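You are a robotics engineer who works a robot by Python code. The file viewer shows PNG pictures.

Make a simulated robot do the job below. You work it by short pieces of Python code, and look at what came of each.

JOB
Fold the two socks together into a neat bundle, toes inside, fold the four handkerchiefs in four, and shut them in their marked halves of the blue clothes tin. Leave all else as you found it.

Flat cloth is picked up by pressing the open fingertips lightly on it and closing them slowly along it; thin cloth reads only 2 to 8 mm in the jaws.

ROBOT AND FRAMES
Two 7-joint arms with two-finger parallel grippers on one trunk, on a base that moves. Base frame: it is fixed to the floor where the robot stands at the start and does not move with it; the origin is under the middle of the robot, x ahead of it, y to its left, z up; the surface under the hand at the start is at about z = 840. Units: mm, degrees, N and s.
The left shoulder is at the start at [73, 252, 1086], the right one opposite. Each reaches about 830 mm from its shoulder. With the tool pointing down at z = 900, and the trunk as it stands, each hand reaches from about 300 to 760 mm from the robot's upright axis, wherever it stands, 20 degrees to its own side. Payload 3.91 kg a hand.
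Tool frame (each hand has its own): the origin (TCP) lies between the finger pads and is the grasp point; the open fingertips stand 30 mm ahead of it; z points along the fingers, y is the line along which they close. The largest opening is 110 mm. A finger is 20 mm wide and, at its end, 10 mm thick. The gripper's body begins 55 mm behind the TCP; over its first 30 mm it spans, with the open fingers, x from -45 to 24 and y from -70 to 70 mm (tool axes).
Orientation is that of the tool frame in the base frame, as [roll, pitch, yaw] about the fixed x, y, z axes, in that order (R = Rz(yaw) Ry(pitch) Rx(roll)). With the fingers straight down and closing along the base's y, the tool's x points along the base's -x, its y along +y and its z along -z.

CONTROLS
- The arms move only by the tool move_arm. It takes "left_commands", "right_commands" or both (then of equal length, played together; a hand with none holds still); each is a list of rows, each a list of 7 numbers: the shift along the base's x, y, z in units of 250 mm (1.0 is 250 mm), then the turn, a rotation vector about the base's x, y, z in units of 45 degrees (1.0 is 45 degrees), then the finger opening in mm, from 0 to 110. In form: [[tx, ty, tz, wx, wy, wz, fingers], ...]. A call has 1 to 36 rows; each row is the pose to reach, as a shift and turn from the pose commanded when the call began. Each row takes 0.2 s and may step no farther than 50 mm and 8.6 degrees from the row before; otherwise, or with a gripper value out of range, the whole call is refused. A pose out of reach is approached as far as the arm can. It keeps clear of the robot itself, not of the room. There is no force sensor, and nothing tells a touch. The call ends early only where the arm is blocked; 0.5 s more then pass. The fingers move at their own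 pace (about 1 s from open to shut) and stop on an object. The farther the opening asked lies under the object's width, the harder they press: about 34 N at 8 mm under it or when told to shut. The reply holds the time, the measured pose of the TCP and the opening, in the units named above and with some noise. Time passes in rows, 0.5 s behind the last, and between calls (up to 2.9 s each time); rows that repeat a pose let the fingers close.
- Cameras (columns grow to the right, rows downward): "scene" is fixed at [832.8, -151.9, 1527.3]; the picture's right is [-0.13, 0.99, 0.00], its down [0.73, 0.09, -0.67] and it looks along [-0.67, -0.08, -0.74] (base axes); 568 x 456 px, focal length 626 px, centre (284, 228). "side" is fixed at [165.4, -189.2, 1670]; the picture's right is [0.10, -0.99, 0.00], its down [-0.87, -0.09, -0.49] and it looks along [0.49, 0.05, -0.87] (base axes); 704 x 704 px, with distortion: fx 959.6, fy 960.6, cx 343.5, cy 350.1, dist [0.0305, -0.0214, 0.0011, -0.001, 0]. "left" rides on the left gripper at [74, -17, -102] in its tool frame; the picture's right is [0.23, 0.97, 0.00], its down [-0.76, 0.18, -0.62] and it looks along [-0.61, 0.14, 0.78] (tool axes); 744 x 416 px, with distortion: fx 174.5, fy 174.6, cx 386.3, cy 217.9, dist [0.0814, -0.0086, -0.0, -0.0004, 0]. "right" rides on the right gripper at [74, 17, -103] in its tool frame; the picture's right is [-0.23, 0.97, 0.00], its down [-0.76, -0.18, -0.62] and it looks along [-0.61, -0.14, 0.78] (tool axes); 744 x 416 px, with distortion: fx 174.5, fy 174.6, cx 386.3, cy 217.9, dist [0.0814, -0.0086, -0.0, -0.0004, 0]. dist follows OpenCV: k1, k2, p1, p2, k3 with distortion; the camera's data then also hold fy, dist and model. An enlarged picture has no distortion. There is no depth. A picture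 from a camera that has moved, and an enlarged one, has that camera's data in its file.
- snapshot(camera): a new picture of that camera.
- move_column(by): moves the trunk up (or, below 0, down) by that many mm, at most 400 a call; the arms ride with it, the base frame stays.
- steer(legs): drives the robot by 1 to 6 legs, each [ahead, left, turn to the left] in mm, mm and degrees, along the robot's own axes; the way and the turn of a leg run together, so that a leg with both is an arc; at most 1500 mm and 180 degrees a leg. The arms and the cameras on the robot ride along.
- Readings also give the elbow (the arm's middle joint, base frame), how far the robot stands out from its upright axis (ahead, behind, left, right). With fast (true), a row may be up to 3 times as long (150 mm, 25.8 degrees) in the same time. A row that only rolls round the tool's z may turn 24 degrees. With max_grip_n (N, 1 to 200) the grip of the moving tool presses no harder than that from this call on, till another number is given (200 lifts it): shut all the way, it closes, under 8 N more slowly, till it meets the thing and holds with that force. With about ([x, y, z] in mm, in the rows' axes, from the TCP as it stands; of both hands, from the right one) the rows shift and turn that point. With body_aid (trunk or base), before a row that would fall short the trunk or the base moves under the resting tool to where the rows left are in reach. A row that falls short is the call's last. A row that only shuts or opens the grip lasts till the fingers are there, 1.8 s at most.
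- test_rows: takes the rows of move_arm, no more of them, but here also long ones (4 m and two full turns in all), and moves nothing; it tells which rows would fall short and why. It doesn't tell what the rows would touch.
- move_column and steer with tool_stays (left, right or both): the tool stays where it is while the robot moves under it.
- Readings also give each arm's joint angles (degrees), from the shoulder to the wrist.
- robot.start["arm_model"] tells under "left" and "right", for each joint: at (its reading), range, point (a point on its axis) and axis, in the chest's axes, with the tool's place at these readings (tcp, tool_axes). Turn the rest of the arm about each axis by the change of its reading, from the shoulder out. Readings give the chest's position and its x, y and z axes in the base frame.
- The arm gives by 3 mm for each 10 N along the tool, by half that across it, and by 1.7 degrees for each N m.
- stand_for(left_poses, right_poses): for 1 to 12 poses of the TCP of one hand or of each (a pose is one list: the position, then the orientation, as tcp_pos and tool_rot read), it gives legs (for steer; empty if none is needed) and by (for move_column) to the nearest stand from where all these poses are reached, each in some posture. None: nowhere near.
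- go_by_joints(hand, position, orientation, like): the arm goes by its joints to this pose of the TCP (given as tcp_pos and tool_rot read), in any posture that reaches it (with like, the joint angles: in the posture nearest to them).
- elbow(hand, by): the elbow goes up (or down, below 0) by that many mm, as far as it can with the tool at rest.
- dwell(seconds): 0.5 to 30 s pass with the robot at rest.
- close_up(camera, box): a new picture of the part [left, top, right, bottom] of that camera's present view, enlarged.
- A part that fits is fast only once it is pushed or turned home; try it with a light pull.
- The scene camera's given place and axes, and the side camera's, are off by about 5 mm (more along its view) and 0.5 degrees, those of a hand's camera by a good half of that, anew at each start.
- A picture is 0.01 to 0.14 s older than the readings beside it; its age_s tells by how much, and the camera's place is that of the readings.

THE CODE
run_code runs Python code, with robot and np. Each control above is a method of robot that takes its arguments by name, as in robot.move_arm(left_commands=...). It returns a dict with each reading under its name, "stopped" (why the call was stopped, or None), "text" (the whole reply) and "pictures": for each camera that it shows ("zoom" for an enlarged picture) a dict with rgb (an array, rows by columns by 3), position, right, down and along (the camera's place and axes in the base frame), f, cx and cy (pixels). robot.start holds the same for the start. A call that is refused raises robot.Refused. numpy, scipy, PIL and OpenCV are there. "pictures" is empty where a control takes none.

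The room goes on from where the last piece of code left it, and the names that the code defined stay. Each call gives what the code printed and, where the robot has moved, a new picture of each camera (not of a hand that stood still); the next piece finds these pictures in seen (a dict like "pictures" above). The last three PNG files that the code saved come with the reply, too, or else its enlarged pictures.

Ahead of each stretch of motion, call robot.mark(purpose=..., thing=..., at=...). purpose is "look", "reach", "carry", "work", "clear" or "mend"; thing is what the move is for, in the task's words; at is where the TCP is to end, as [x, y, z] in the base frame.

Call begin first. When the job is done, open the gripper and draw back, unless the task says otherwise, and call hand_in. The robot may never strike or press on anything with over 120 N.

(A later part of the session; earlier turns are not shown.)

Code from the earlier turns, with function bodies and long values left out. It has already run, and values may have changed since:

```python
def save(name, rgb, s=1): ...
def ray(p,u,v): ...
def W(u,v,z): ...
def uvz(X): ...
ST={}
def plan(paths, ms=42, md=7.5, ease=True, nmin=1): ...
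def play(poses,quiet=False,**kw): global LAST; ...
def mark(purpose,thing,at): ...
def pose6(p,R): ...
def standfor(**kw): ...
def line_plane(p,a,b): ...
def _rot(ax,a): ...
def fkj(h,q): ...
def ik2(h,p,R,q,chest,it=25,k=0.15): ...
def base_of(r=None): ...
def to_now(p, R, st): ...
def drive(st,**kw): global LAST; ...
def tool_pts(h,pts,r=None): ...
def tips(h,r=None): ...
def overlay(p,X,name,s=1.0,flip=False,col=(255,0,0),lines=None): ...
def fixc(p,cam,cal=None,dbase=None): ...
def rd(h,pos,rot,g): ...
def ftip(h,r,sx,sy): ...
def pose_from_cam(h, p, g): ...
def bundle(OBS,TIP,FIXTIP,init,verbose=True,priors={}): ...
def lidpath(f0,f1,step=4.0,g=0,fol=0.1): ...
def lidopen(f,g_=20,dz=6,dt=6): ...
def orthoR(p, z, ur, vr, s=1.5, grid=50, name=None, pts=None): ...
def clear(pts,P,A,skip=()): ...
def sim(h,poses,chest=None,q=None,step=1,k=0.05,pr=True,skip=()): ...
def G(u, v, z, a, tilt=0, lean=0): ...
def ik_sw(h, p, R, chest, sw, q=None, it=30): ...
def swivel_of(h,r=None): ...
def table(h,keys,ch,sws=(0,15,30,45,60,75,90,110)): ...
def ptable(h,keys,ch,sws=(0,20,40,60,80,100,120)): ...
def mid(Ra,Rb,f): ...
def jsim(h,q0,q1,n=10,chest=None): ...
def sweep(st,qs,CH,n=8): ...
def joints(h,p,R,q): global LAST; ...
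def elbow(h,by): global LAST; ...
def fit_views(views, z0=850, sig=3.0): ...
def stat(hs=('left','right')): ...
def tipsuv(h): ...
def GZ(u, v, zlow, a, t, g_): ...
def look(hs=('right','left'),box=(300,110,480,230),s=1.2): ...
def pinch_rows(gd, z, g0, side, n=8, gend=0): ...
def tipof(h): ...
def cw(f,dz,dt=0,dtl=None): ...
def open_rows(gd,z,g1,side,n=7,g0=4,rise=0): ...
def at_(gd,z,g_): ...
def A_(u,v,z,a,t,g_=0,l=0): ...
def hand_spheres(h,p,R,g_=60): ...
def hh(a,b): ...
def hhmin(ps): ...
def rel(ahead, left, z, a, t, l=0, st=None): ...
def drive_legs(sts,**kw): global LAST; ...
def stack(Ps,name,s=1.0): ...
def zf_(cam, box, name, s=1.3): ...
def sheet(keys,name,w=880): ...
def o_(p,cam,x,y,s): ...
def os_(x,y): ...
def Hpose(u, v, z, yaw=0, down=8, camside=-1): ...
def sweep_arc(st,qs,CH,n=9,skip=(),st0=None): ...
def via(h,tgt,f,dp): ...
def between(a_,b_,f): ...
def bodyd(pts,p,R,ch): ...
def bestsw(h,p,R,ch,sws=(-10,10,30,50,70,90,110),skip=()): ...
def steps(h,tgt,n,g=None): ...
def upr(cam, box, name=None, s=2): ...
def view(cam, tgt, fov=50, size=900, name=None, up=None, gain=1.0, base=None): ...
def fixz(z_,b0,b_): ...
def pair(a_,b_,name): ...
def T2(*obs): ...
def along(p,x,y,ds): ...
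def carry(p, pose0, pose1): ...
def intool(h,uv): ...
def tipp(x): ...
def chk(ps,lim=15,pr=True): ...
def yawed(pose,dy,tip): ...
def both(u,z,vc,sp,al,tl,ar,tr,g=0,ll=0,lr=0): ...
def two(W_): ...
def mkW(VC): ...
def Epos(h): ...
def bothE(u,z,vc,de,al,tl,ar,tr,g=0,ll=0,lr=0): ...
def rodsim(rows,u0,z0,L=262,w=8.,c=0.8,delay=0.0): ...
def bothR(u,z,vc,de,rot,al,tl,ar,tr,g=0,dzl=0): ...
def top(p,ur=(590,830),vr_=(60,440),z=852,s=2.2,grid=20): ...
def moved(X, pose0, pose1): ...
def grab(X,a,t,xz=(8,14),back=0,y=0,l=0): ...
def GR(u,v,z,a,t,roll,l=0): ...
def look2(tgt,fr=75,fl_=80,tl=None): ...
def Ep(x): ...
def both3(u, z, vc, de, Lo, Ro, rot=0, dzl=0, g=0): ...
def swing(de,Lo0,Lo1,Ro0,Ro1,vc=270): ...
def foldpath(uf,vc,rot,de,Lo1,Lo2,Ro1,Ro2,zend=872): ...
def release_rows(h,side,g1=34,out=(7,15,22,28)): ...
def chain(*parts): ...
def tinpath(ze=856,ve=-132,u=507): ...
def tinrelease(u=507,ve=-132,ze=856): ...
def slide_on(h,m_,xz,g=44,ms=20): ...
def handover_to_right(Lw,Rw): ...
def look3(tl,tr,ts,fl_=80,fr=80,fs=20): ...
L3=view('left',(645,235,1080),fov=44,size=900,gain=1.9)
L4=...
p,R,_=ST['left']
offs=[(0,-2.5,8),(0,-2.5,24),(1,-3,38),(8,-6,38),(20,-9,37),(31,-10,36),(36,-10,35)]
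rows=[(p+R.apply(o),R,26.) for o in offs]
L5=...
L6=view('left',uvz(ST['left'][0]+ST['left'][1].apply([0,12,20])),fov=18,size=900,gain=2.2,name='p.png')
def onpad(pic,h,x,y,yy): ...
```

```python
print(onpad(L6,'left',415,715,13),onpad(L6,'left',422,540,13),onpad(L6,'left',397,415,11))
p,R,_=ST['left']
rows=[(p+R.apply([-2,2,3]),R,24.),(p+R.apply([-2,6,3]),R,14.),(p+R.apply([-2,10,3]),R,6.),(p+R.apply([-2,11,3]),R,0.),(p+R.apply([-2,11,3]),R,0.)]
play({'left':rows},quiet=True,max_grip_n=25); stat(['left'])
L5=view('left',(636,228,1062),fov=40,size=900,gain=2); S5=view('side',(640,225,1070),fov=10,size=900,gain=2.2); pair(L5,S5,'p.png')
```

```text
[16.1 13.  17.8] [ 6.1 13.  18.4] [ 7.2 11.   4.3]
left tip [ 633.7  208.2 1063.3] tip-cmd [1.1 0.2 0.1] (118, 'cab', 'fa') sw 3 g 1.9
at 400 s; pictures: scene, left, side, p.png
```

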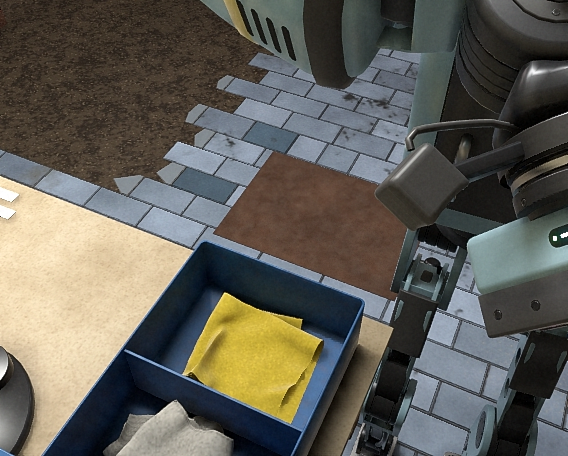

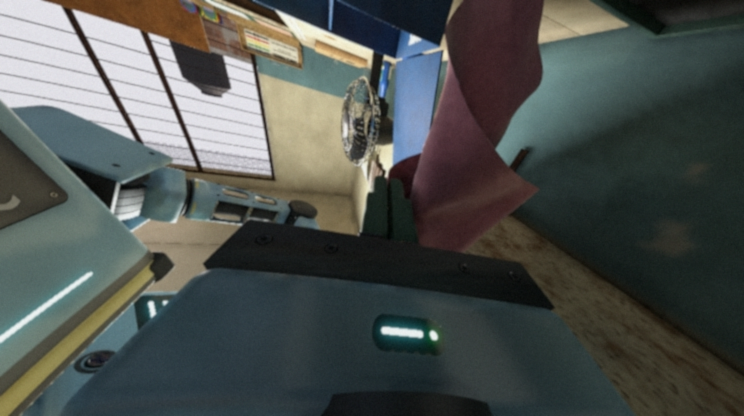

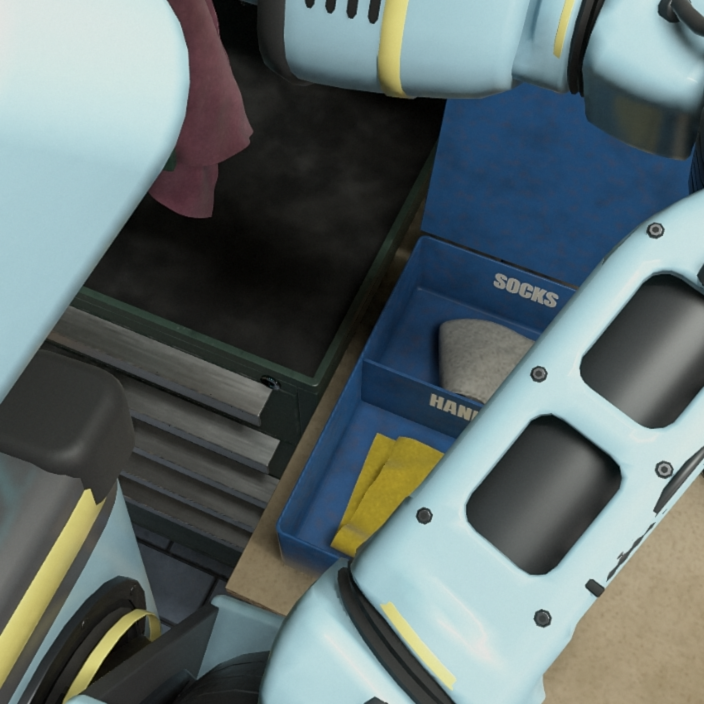

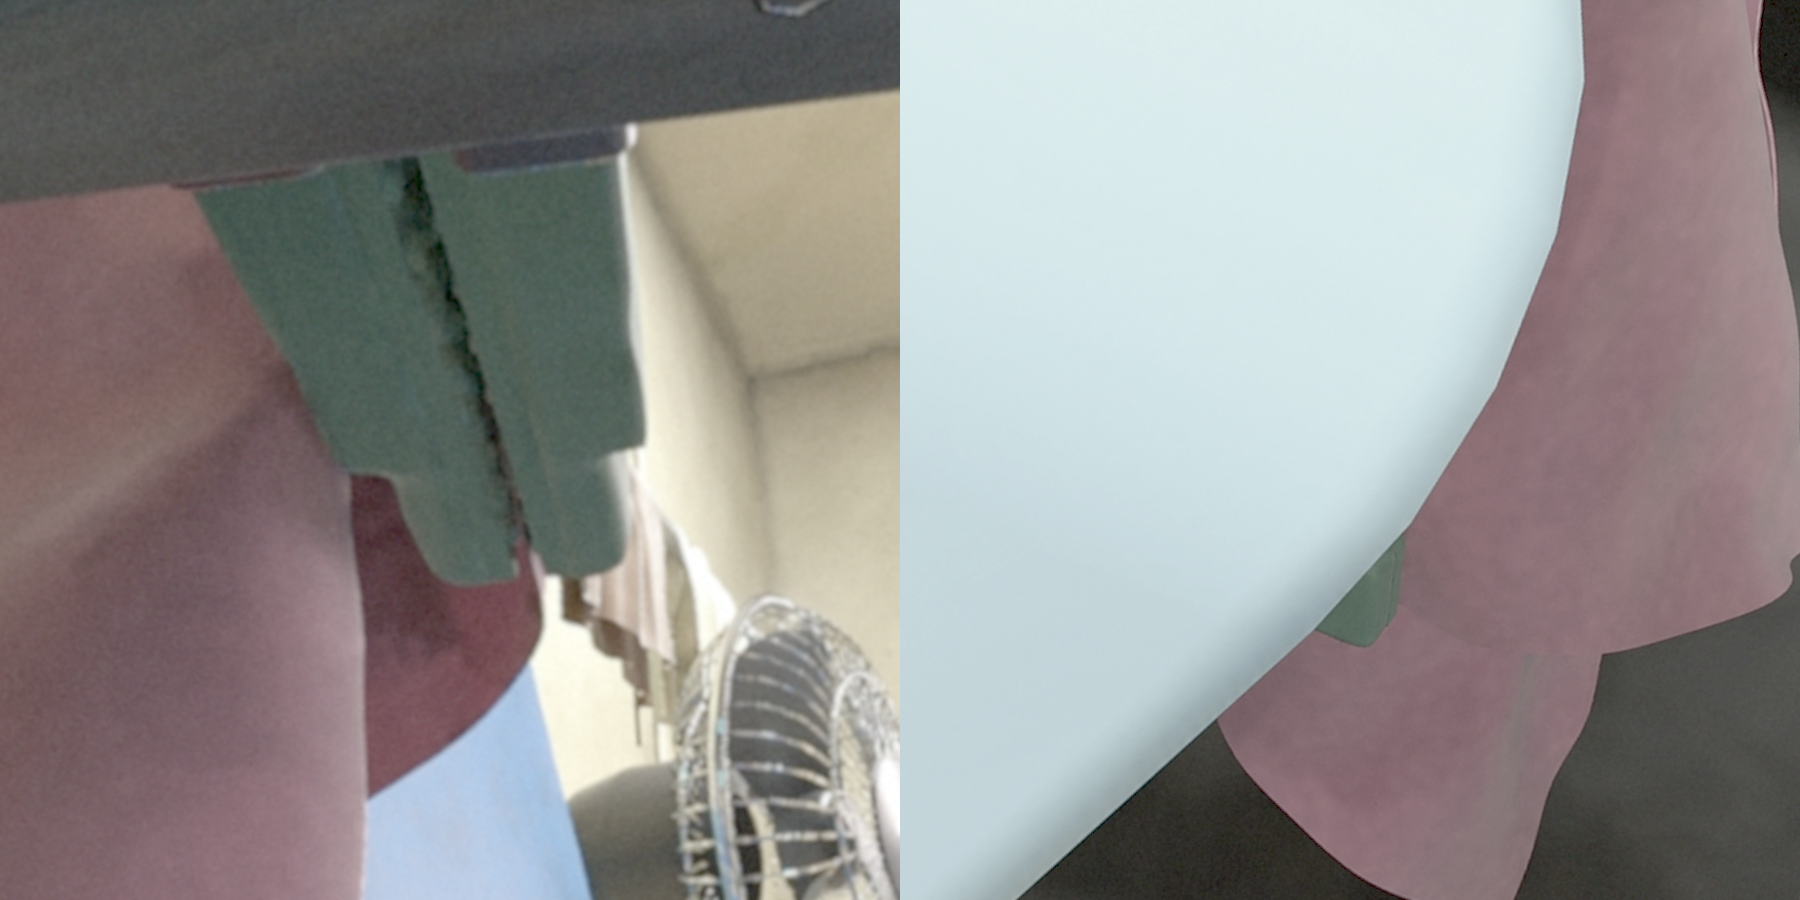

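```python
print('now',np.linalg.norm(Ep(ST['left'])-Ep(ST['right'])))
Lo0=(-38,56,0); Ro0=(22,48,-50)
Lf,Rf=both3(650,1150,270,216,Lo0,Ro0)
P=plan({'left':[(*G(628,280,1085,-62,78),0),(*G(638,345,1120,-48,66),0),Lf],'right':[(*GR(700,195,1245,32,60,-98),0),(*GR(675,170,1195,27,54,-74),0),Rf]},ms=26,md=7)
print([round(np.linalg.norm(Ep(a_)-Ep(b_))) for a_,b_ in zip(P['left'],P['right'])])
Lo1=(-43,38,0); Ro1=(28,26,-35)
SW=two(swing(218,Lo0,Lo1,Ro0,Ro1))
ok=chk(chain(lambda:P,lambda:plan(SW,ms=25,ease=False)))
```

```text
now 219.57596051948045
[210, 197, 191, 187, 183, 185, 191, 196, 199, 204, 212, 216]
left clear (51, 'wshelf', 'hand', 16) margin 11 err 0.0 body 110 q [ -2.  26.  -7. 133.  41. -81. -20.] elb [158. 556. 956.]
right clear (54, 'wshelf', 'hand', 17) margin 15 err 0.0 body 144 q [  79.   26. -106.  128.   36.  -79.   52.] elb [ 526. -182. 1153.]
rows 30 hand-hand 144
at 400 s; pictures: none, as the robot has not moved
```

```python
if ok:
    mark('work','pink handkerchief',P['right'][-1][0])
    play(P,quiet=True); stat()
```

```text
left tip [ 651.3  373.1 1149.5] tip-cmd [ 1.3 -0.2 -0.5] (66, 'rb3', 'fa') sw 17 g 1.9
right tip [ 650.4  158.8 1149.9] tip-cmd [ 0.4  1.1 -0.1] (80, 'fan', 'ua') sw 96 g 1.7
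at 403 s; pictures: scene, right, left, side
```

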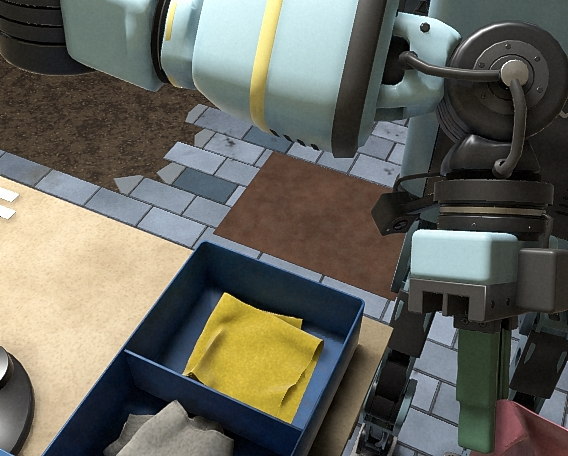

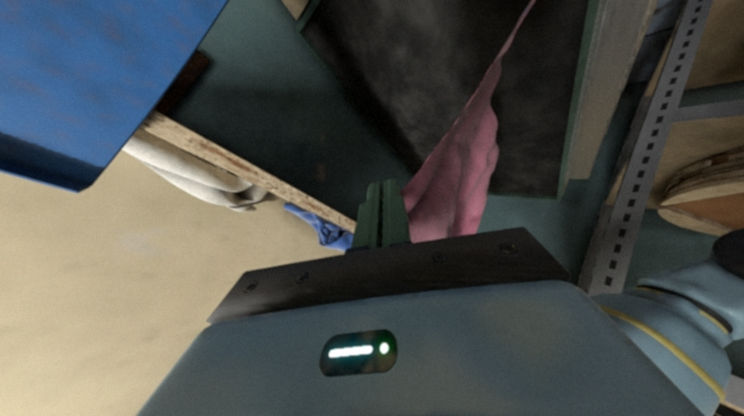

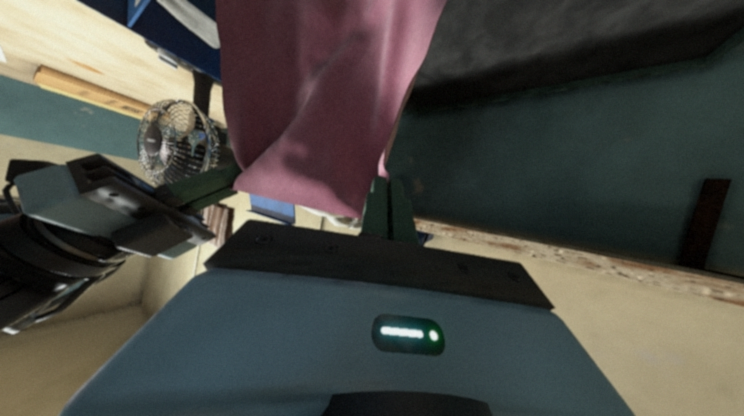

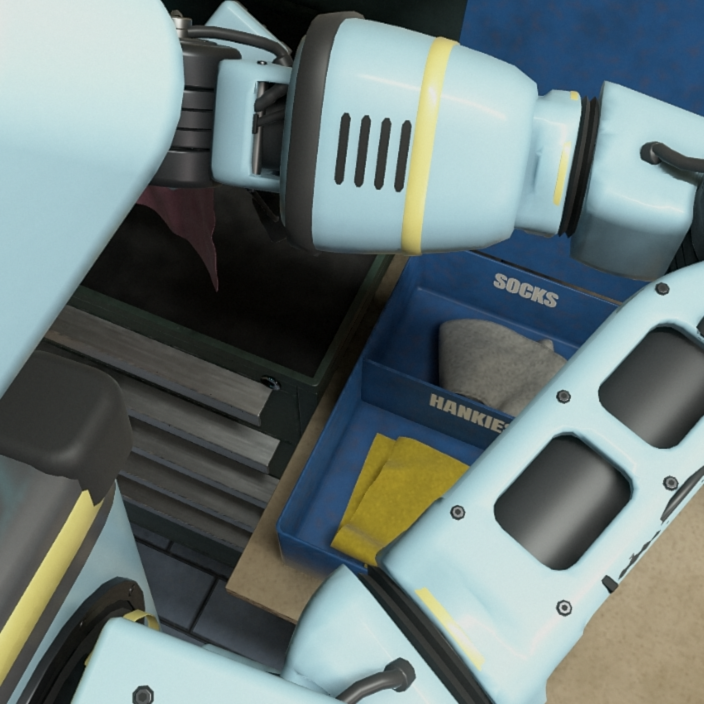

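```python
Rv,Lv=look2((655,270,1060),105,95)
print(np.linalg.norm(Epos('left')-Epos('right')),Epos('left'),Epos('right'))
```

```text
214.67874539756033 [ 645.3  377.7 1166.7] [ 640.5  163.1 1165.4]
at 405 s; pictures: p.png
```

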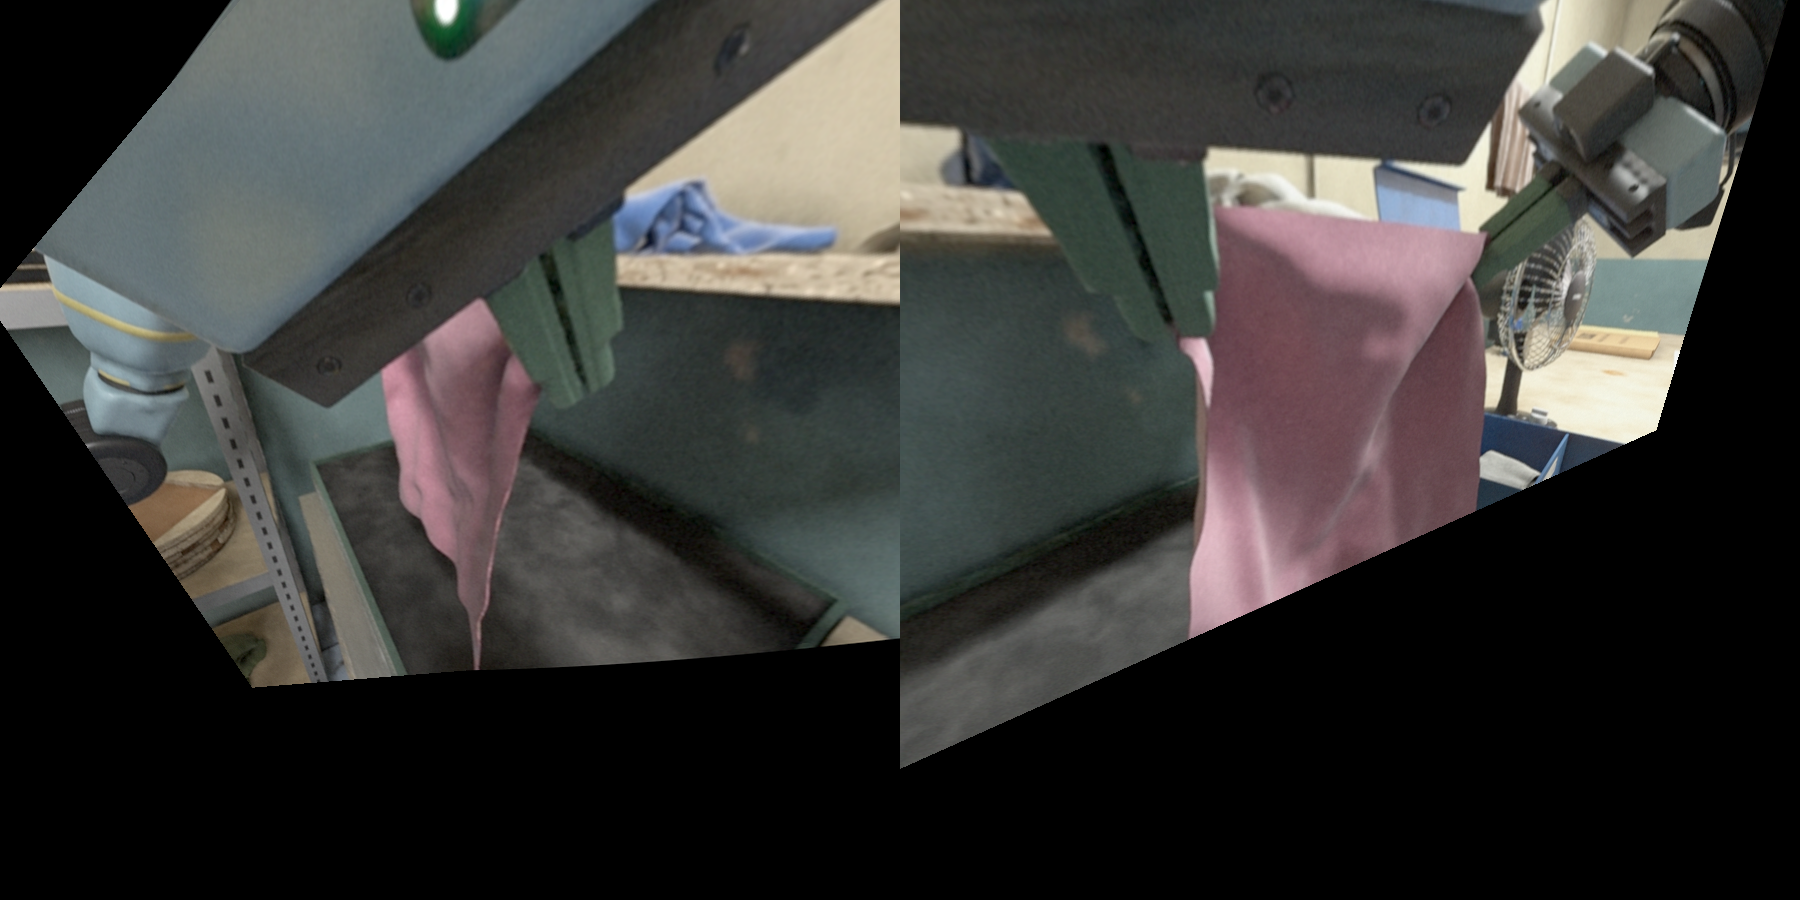

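```python
SW=two(swing(218,Lo0,Lo1,Ro0,Ro1))
if chk(plan(SW,ms=25,ease=False),lim=12):
    mark('work','pink handkerchief',SW['right'][-1][0])
    play(SW,quiet=True,fast=True); stat()
    vl=view('left',(660,290,852),fov=100,size=1000); vr=view('right',(660,250,852),fov=100,size=1000); ps=robot.snapshot(camera='side')['pictures']['side']
    save('t.png',np.vstack([top(vl,(580,820),(90,450),z=855),top(vr,(580,820),(90,450),z=851),top(ps,(580,820),(90,450),z=853)]))
```

```text
left clear (51, 'wshelf', 'hand', 4) margin 12 err 0.0 body 178 q [ -2.  25.  -7. 132.  41. -82. -21.] elb [158. 555. 956.]
right clear (54, 'wshelf', 'hand', 5) margin 17 err 0.0 body 145 q [  79.   26. -106.  127.   36.  -79.   52.] elb [ 525. -182. 1154.]
rows 18 hand-hand 156
left tip [530.9 378.  897.8] tip-cmd [ 0.9  0.4 -0.2] (82, 'rb3', 'ua') sw 31 g 1.9
right tip [530.7 156.1 898.6] tip-cmd [0.7 0.3 0.6] (74, 'tin', 'hand') sw 87 g 1.7
at 407 s; pictures: scene, right, left, side, t.png
```

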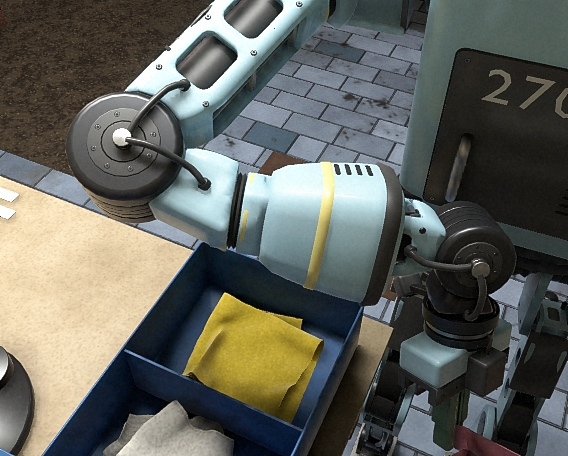

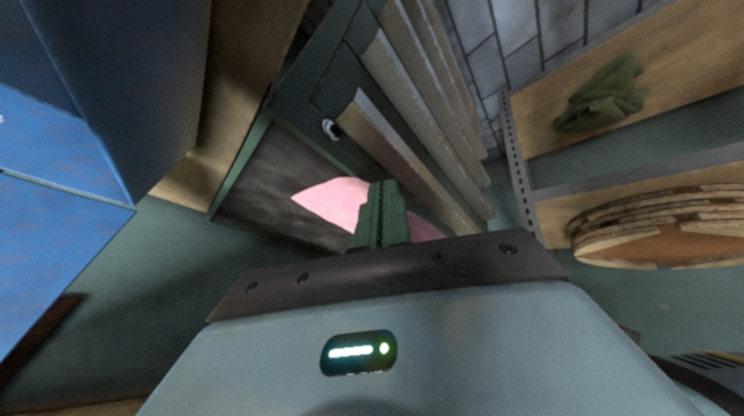

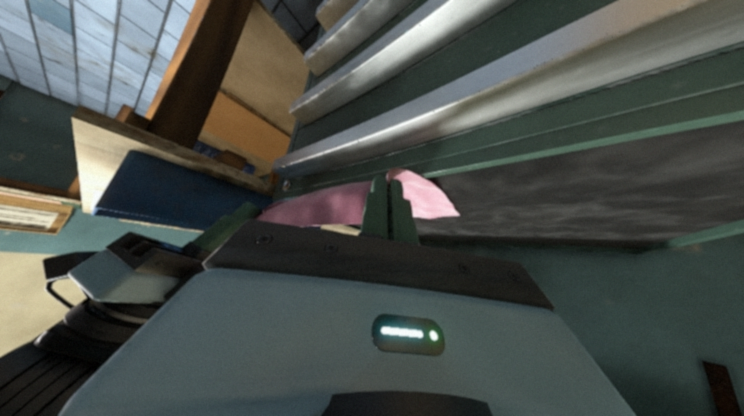

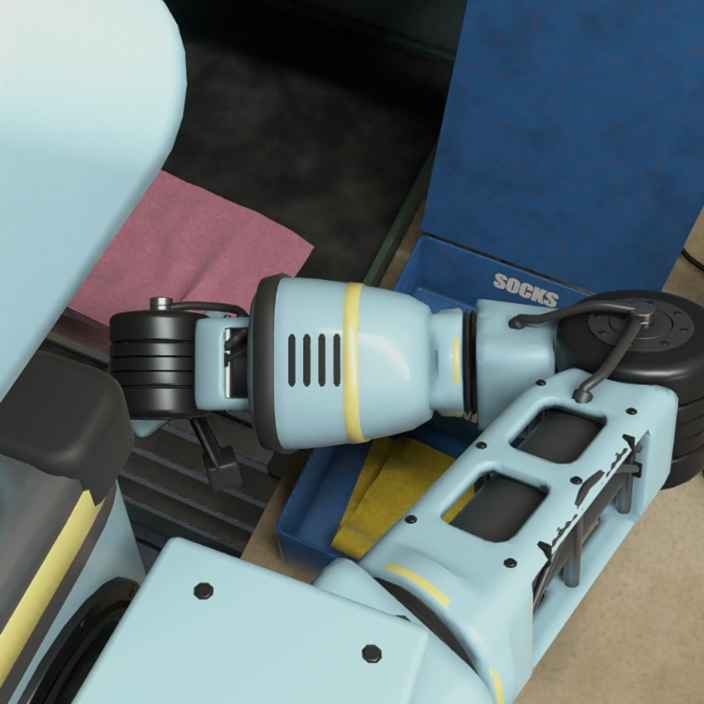

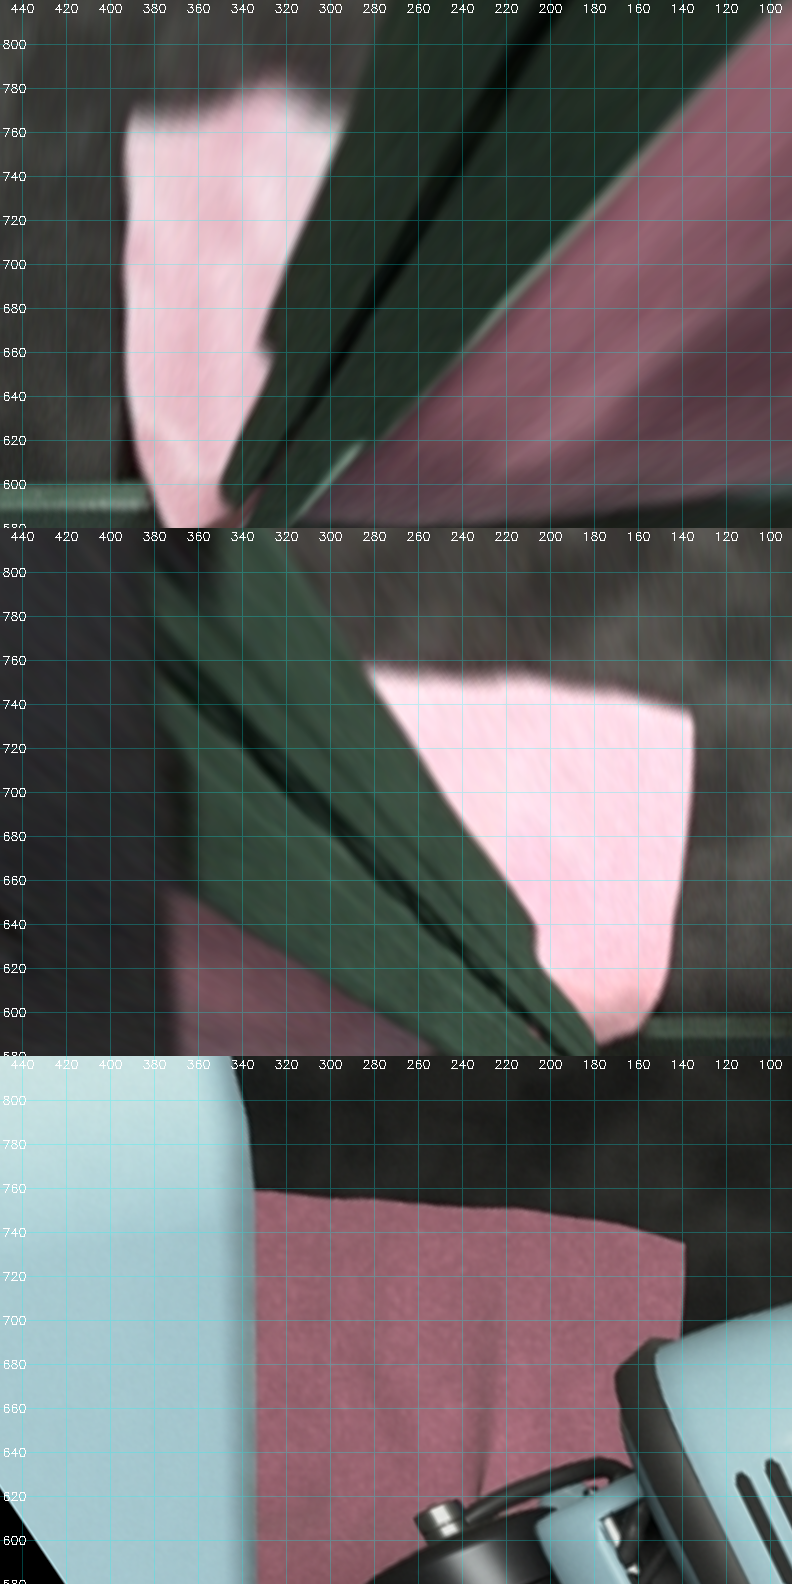

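```python
Lo2=(-43,8,0); Ro2=(30,10,-24)
def foldpath(uf,vc,rot,de,Lo1,Lo2,Ro1,Ro2,zend=872):
    ks=[(570,950),(uf-92,962),(uf-42,938),(uf-10,897),(uf,zend)]; fs=[0.15,0.4,0.7,0.92,1]
    return [both3(u,z,270+(vc-270)*f,de,np.array(Lo1)+(np.array(Lo2)-Lo1)*f,np.array(Ro1)+(np.array(Ro2)-Ro1)*f,rot*f,4*f) for (u,z),f in zip(ks,fs)]
P=plan(two(foldpath(713,265,-6,218,Lo1,Lo2,Ro1,Ro2)),ms=24)
print(tipp(P['left'][-1]),tipp(P['right'][-1]))
if chk(P,lim=12):
    mark('work','pink handkerchief',P['right'][-1][0])
    play(P,quiet=True); stat()
    vl=view('left',(710,340,852),fov=100,size=1000); vr=view('right',(690,190,852),fov=100,size=1000)
    pair(vl,vr,'p.png')
    save('t.png',np.vstack([top(vl,(580,820),(90,450),z=857),top(vr,(580,820),(90,450),z=853)]))
```

```text
[724.9 378.6 876. ] [700.9 150.  872. ]
left clear (63, 'rpost', 'ua', 8) margin 11 err 0.0 body 180 q [ 51.  16. -35.  75.  39. -97. -24.] elb [ 421.  510. 1041.]
right clear (56, 'lid1', 'hand', 12) margin 17 err 0.0 body 151 q [ 82.  18. -97.  82.  69. -70.  25.] elb [ 541. -136. 1167.]
rows 13 hand-hand 135
left tip [725.3 378.3 875.8] tip-cmd [ 0.4 -0.3 -0.2] (64, 'wshelf', 'fa') sw 38 g 1.9
right tip [701.5 150.2 872.1] tip-cmd [0.6 0.2 0.1] (57, 'lid1', 'hand') sw 88 g 1.7
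at 410 s; pictures: scene, right, left, side, p.png, t.png
```

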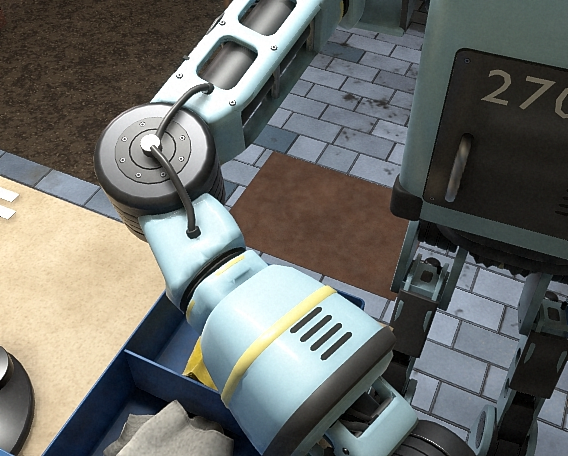

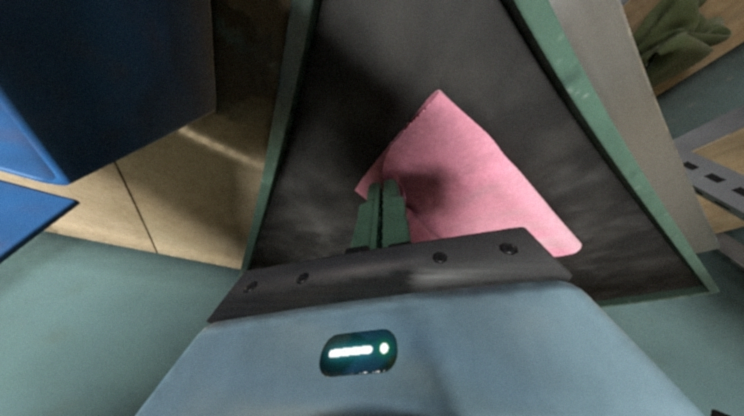

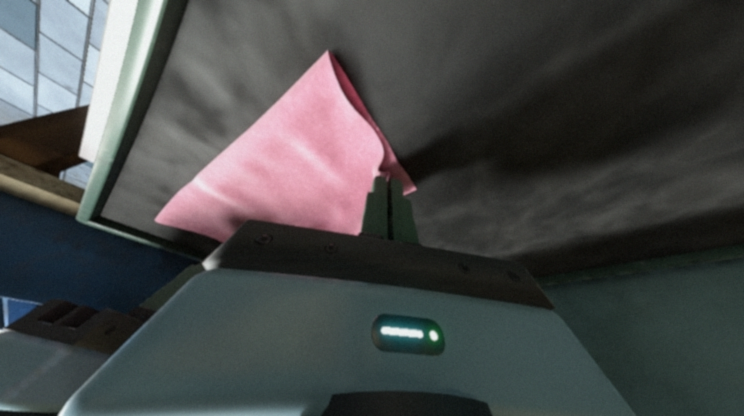

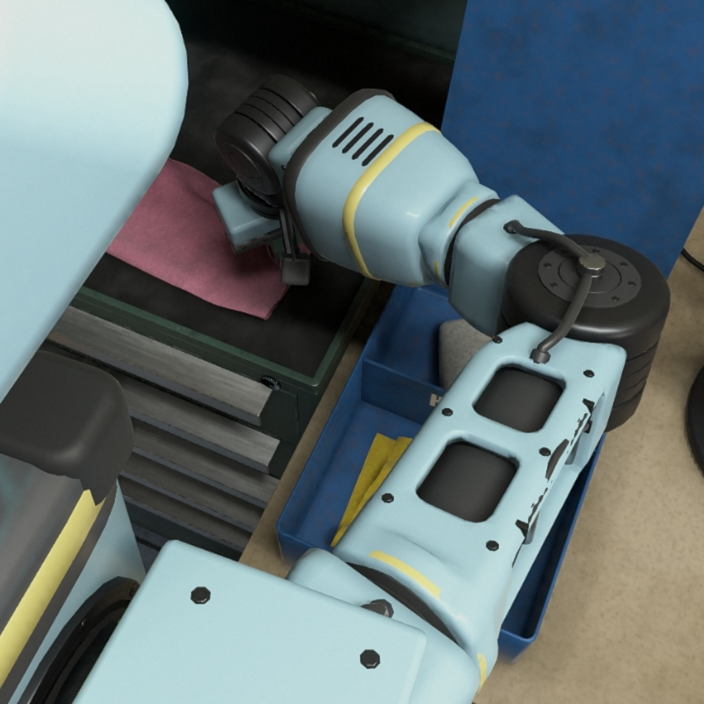

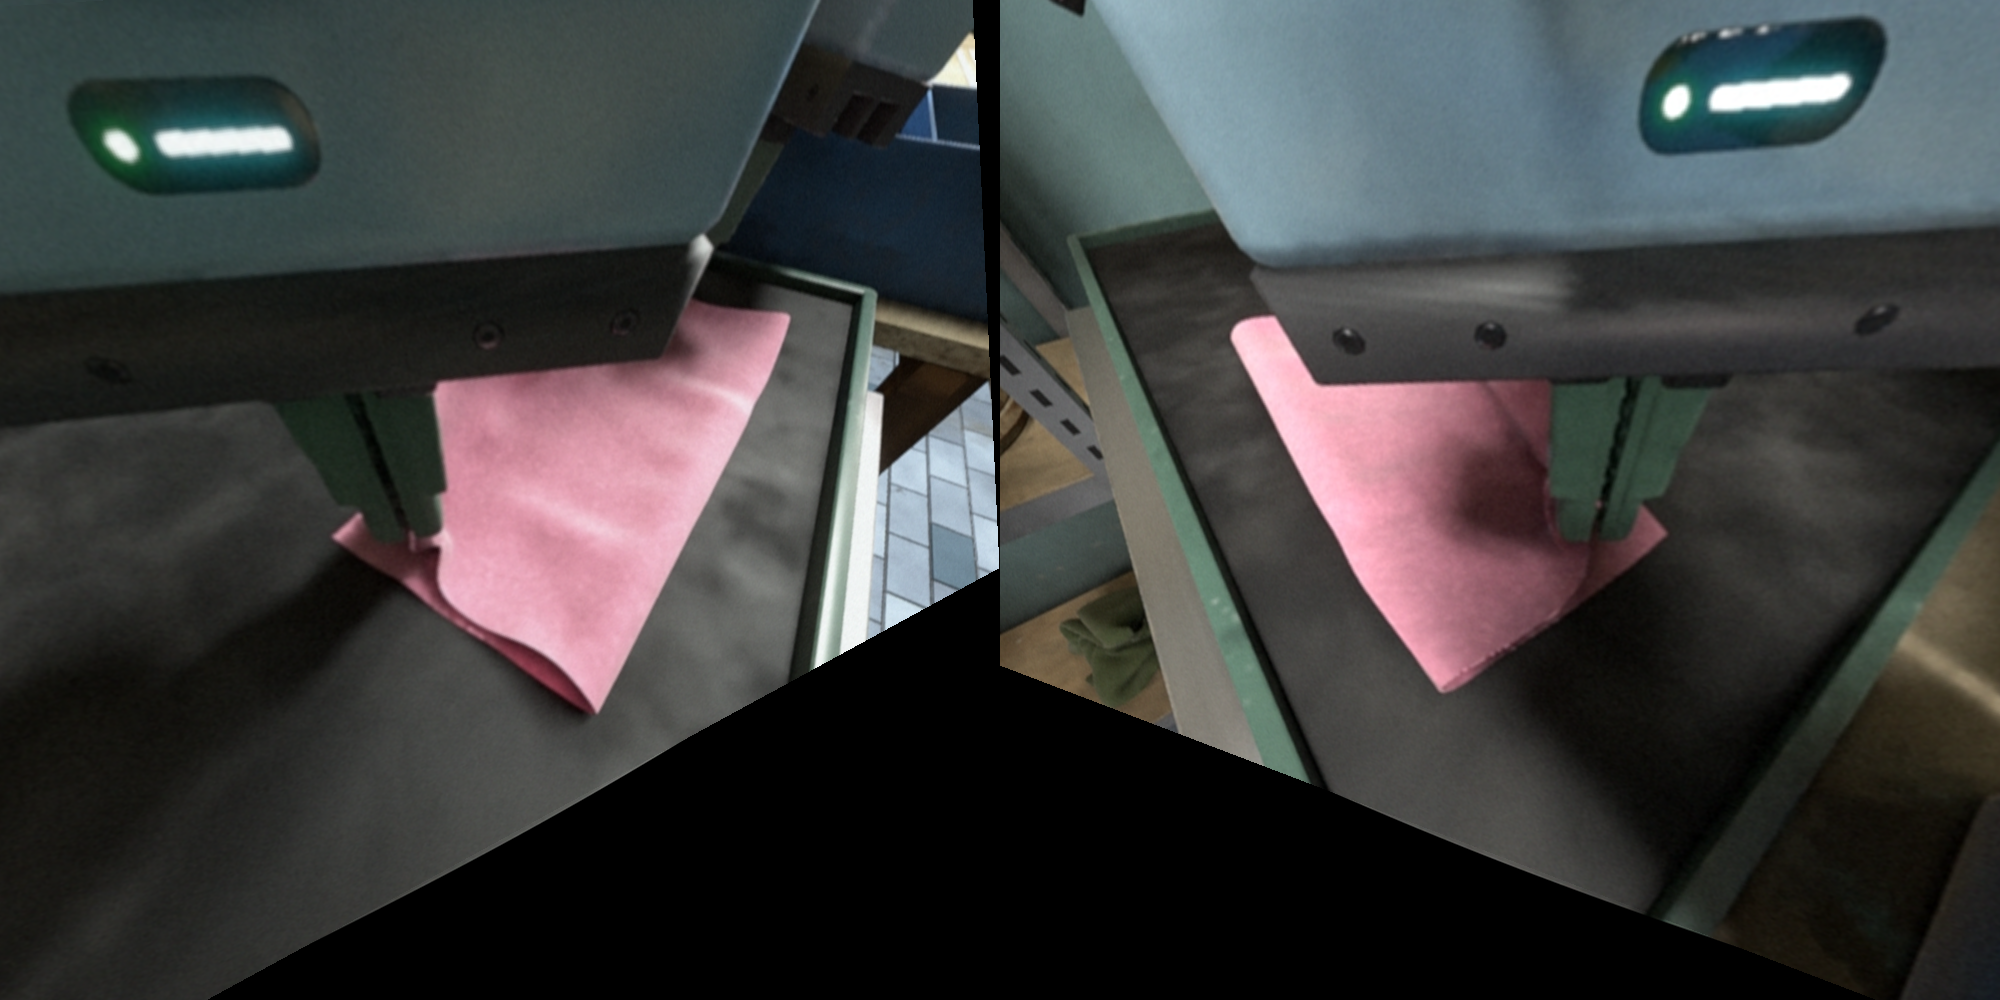

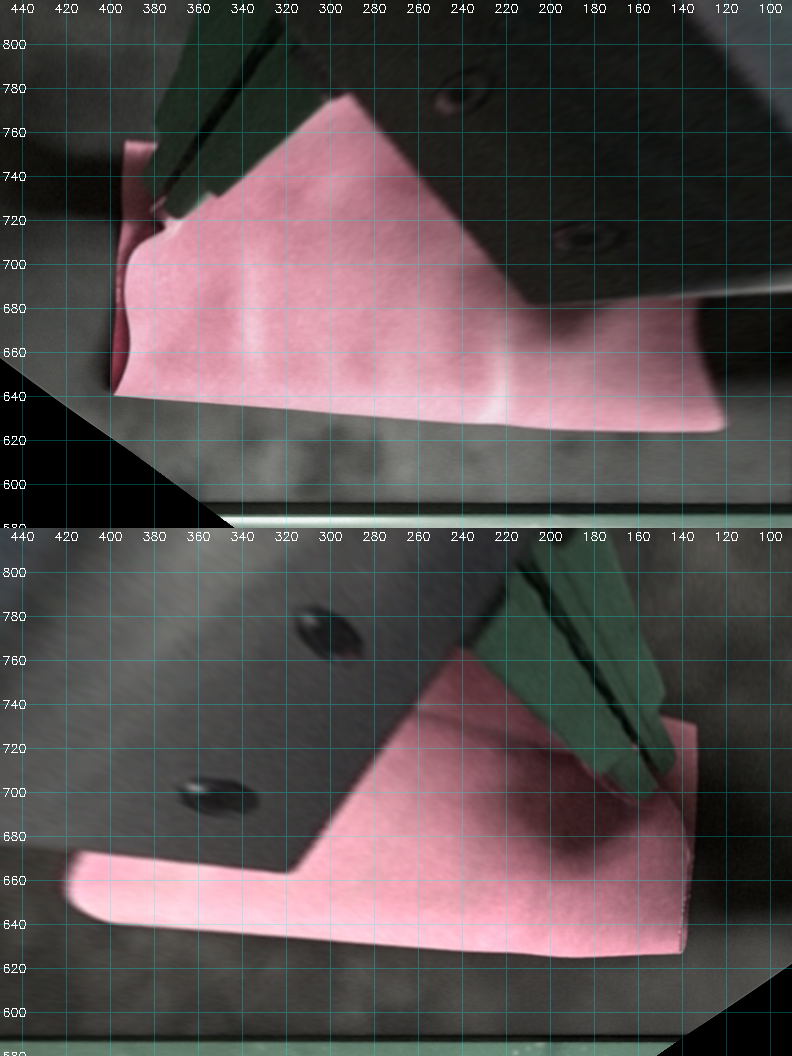

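```python
def shifted(h,du,dv,dz,g=0.):
    p,R,_=ST[h]; return (p+W(du,dv,dz),R,g)
P=plan({'left':[shifted('left',-12,0,14),shifted('left',-20,0,12),shifted('left',-16,1,-2)],'right':[shifted('right',-18,0,16),shifted('right',-32,0,14),shifted('right',-27,1,-2)]},ms=14,ease=False)
if chk(P,lim=12):
    play(P,quiet=True); stat()
    vl=view('left',(700,340,852),fov=100,size=1000); vr=view('right',(680,190,852),fov=100,size=1000); ps=robot.snapshot(camera='side')['pictures']['side']
    pair(vl,vr,'p.png')
    save('t.png',np.vstack([top(vl,(580,820),(90,450),z=857),top(vr,(580,820),(90,450),z=853),top(ps,(580,820),(90,450),z=856)]))
```

```text
left clear (65, 'rpost', 'ua', 2) margin 16 err 0.0 body 231 q [ 49.  19. -37.  80.  41. -97. -21.] elb [ 410.  524. 1036.]
right clear (58, 'lid1', 'hand', 0) margin 42 err 0.0 body 269 q [ 80.  20. -97.  88.  66. -71.  30.] elb [ 537. -146. 1162.]
rows 4 hand-hand 136
left tip [710.  379.7 873.9] tip-cmd [ 1.1  0.1 -0.1] (69, 'rpost', 'ua') sw 38 g 1.9
right tip [674.7 151.4 870.4] tip-cmd [0.7 0.4 0.4] (63, 'lid0', 'hand') sw 89 g 1.7
at 412 s; pictures: scene, right, left, side, p.png, t.png
```

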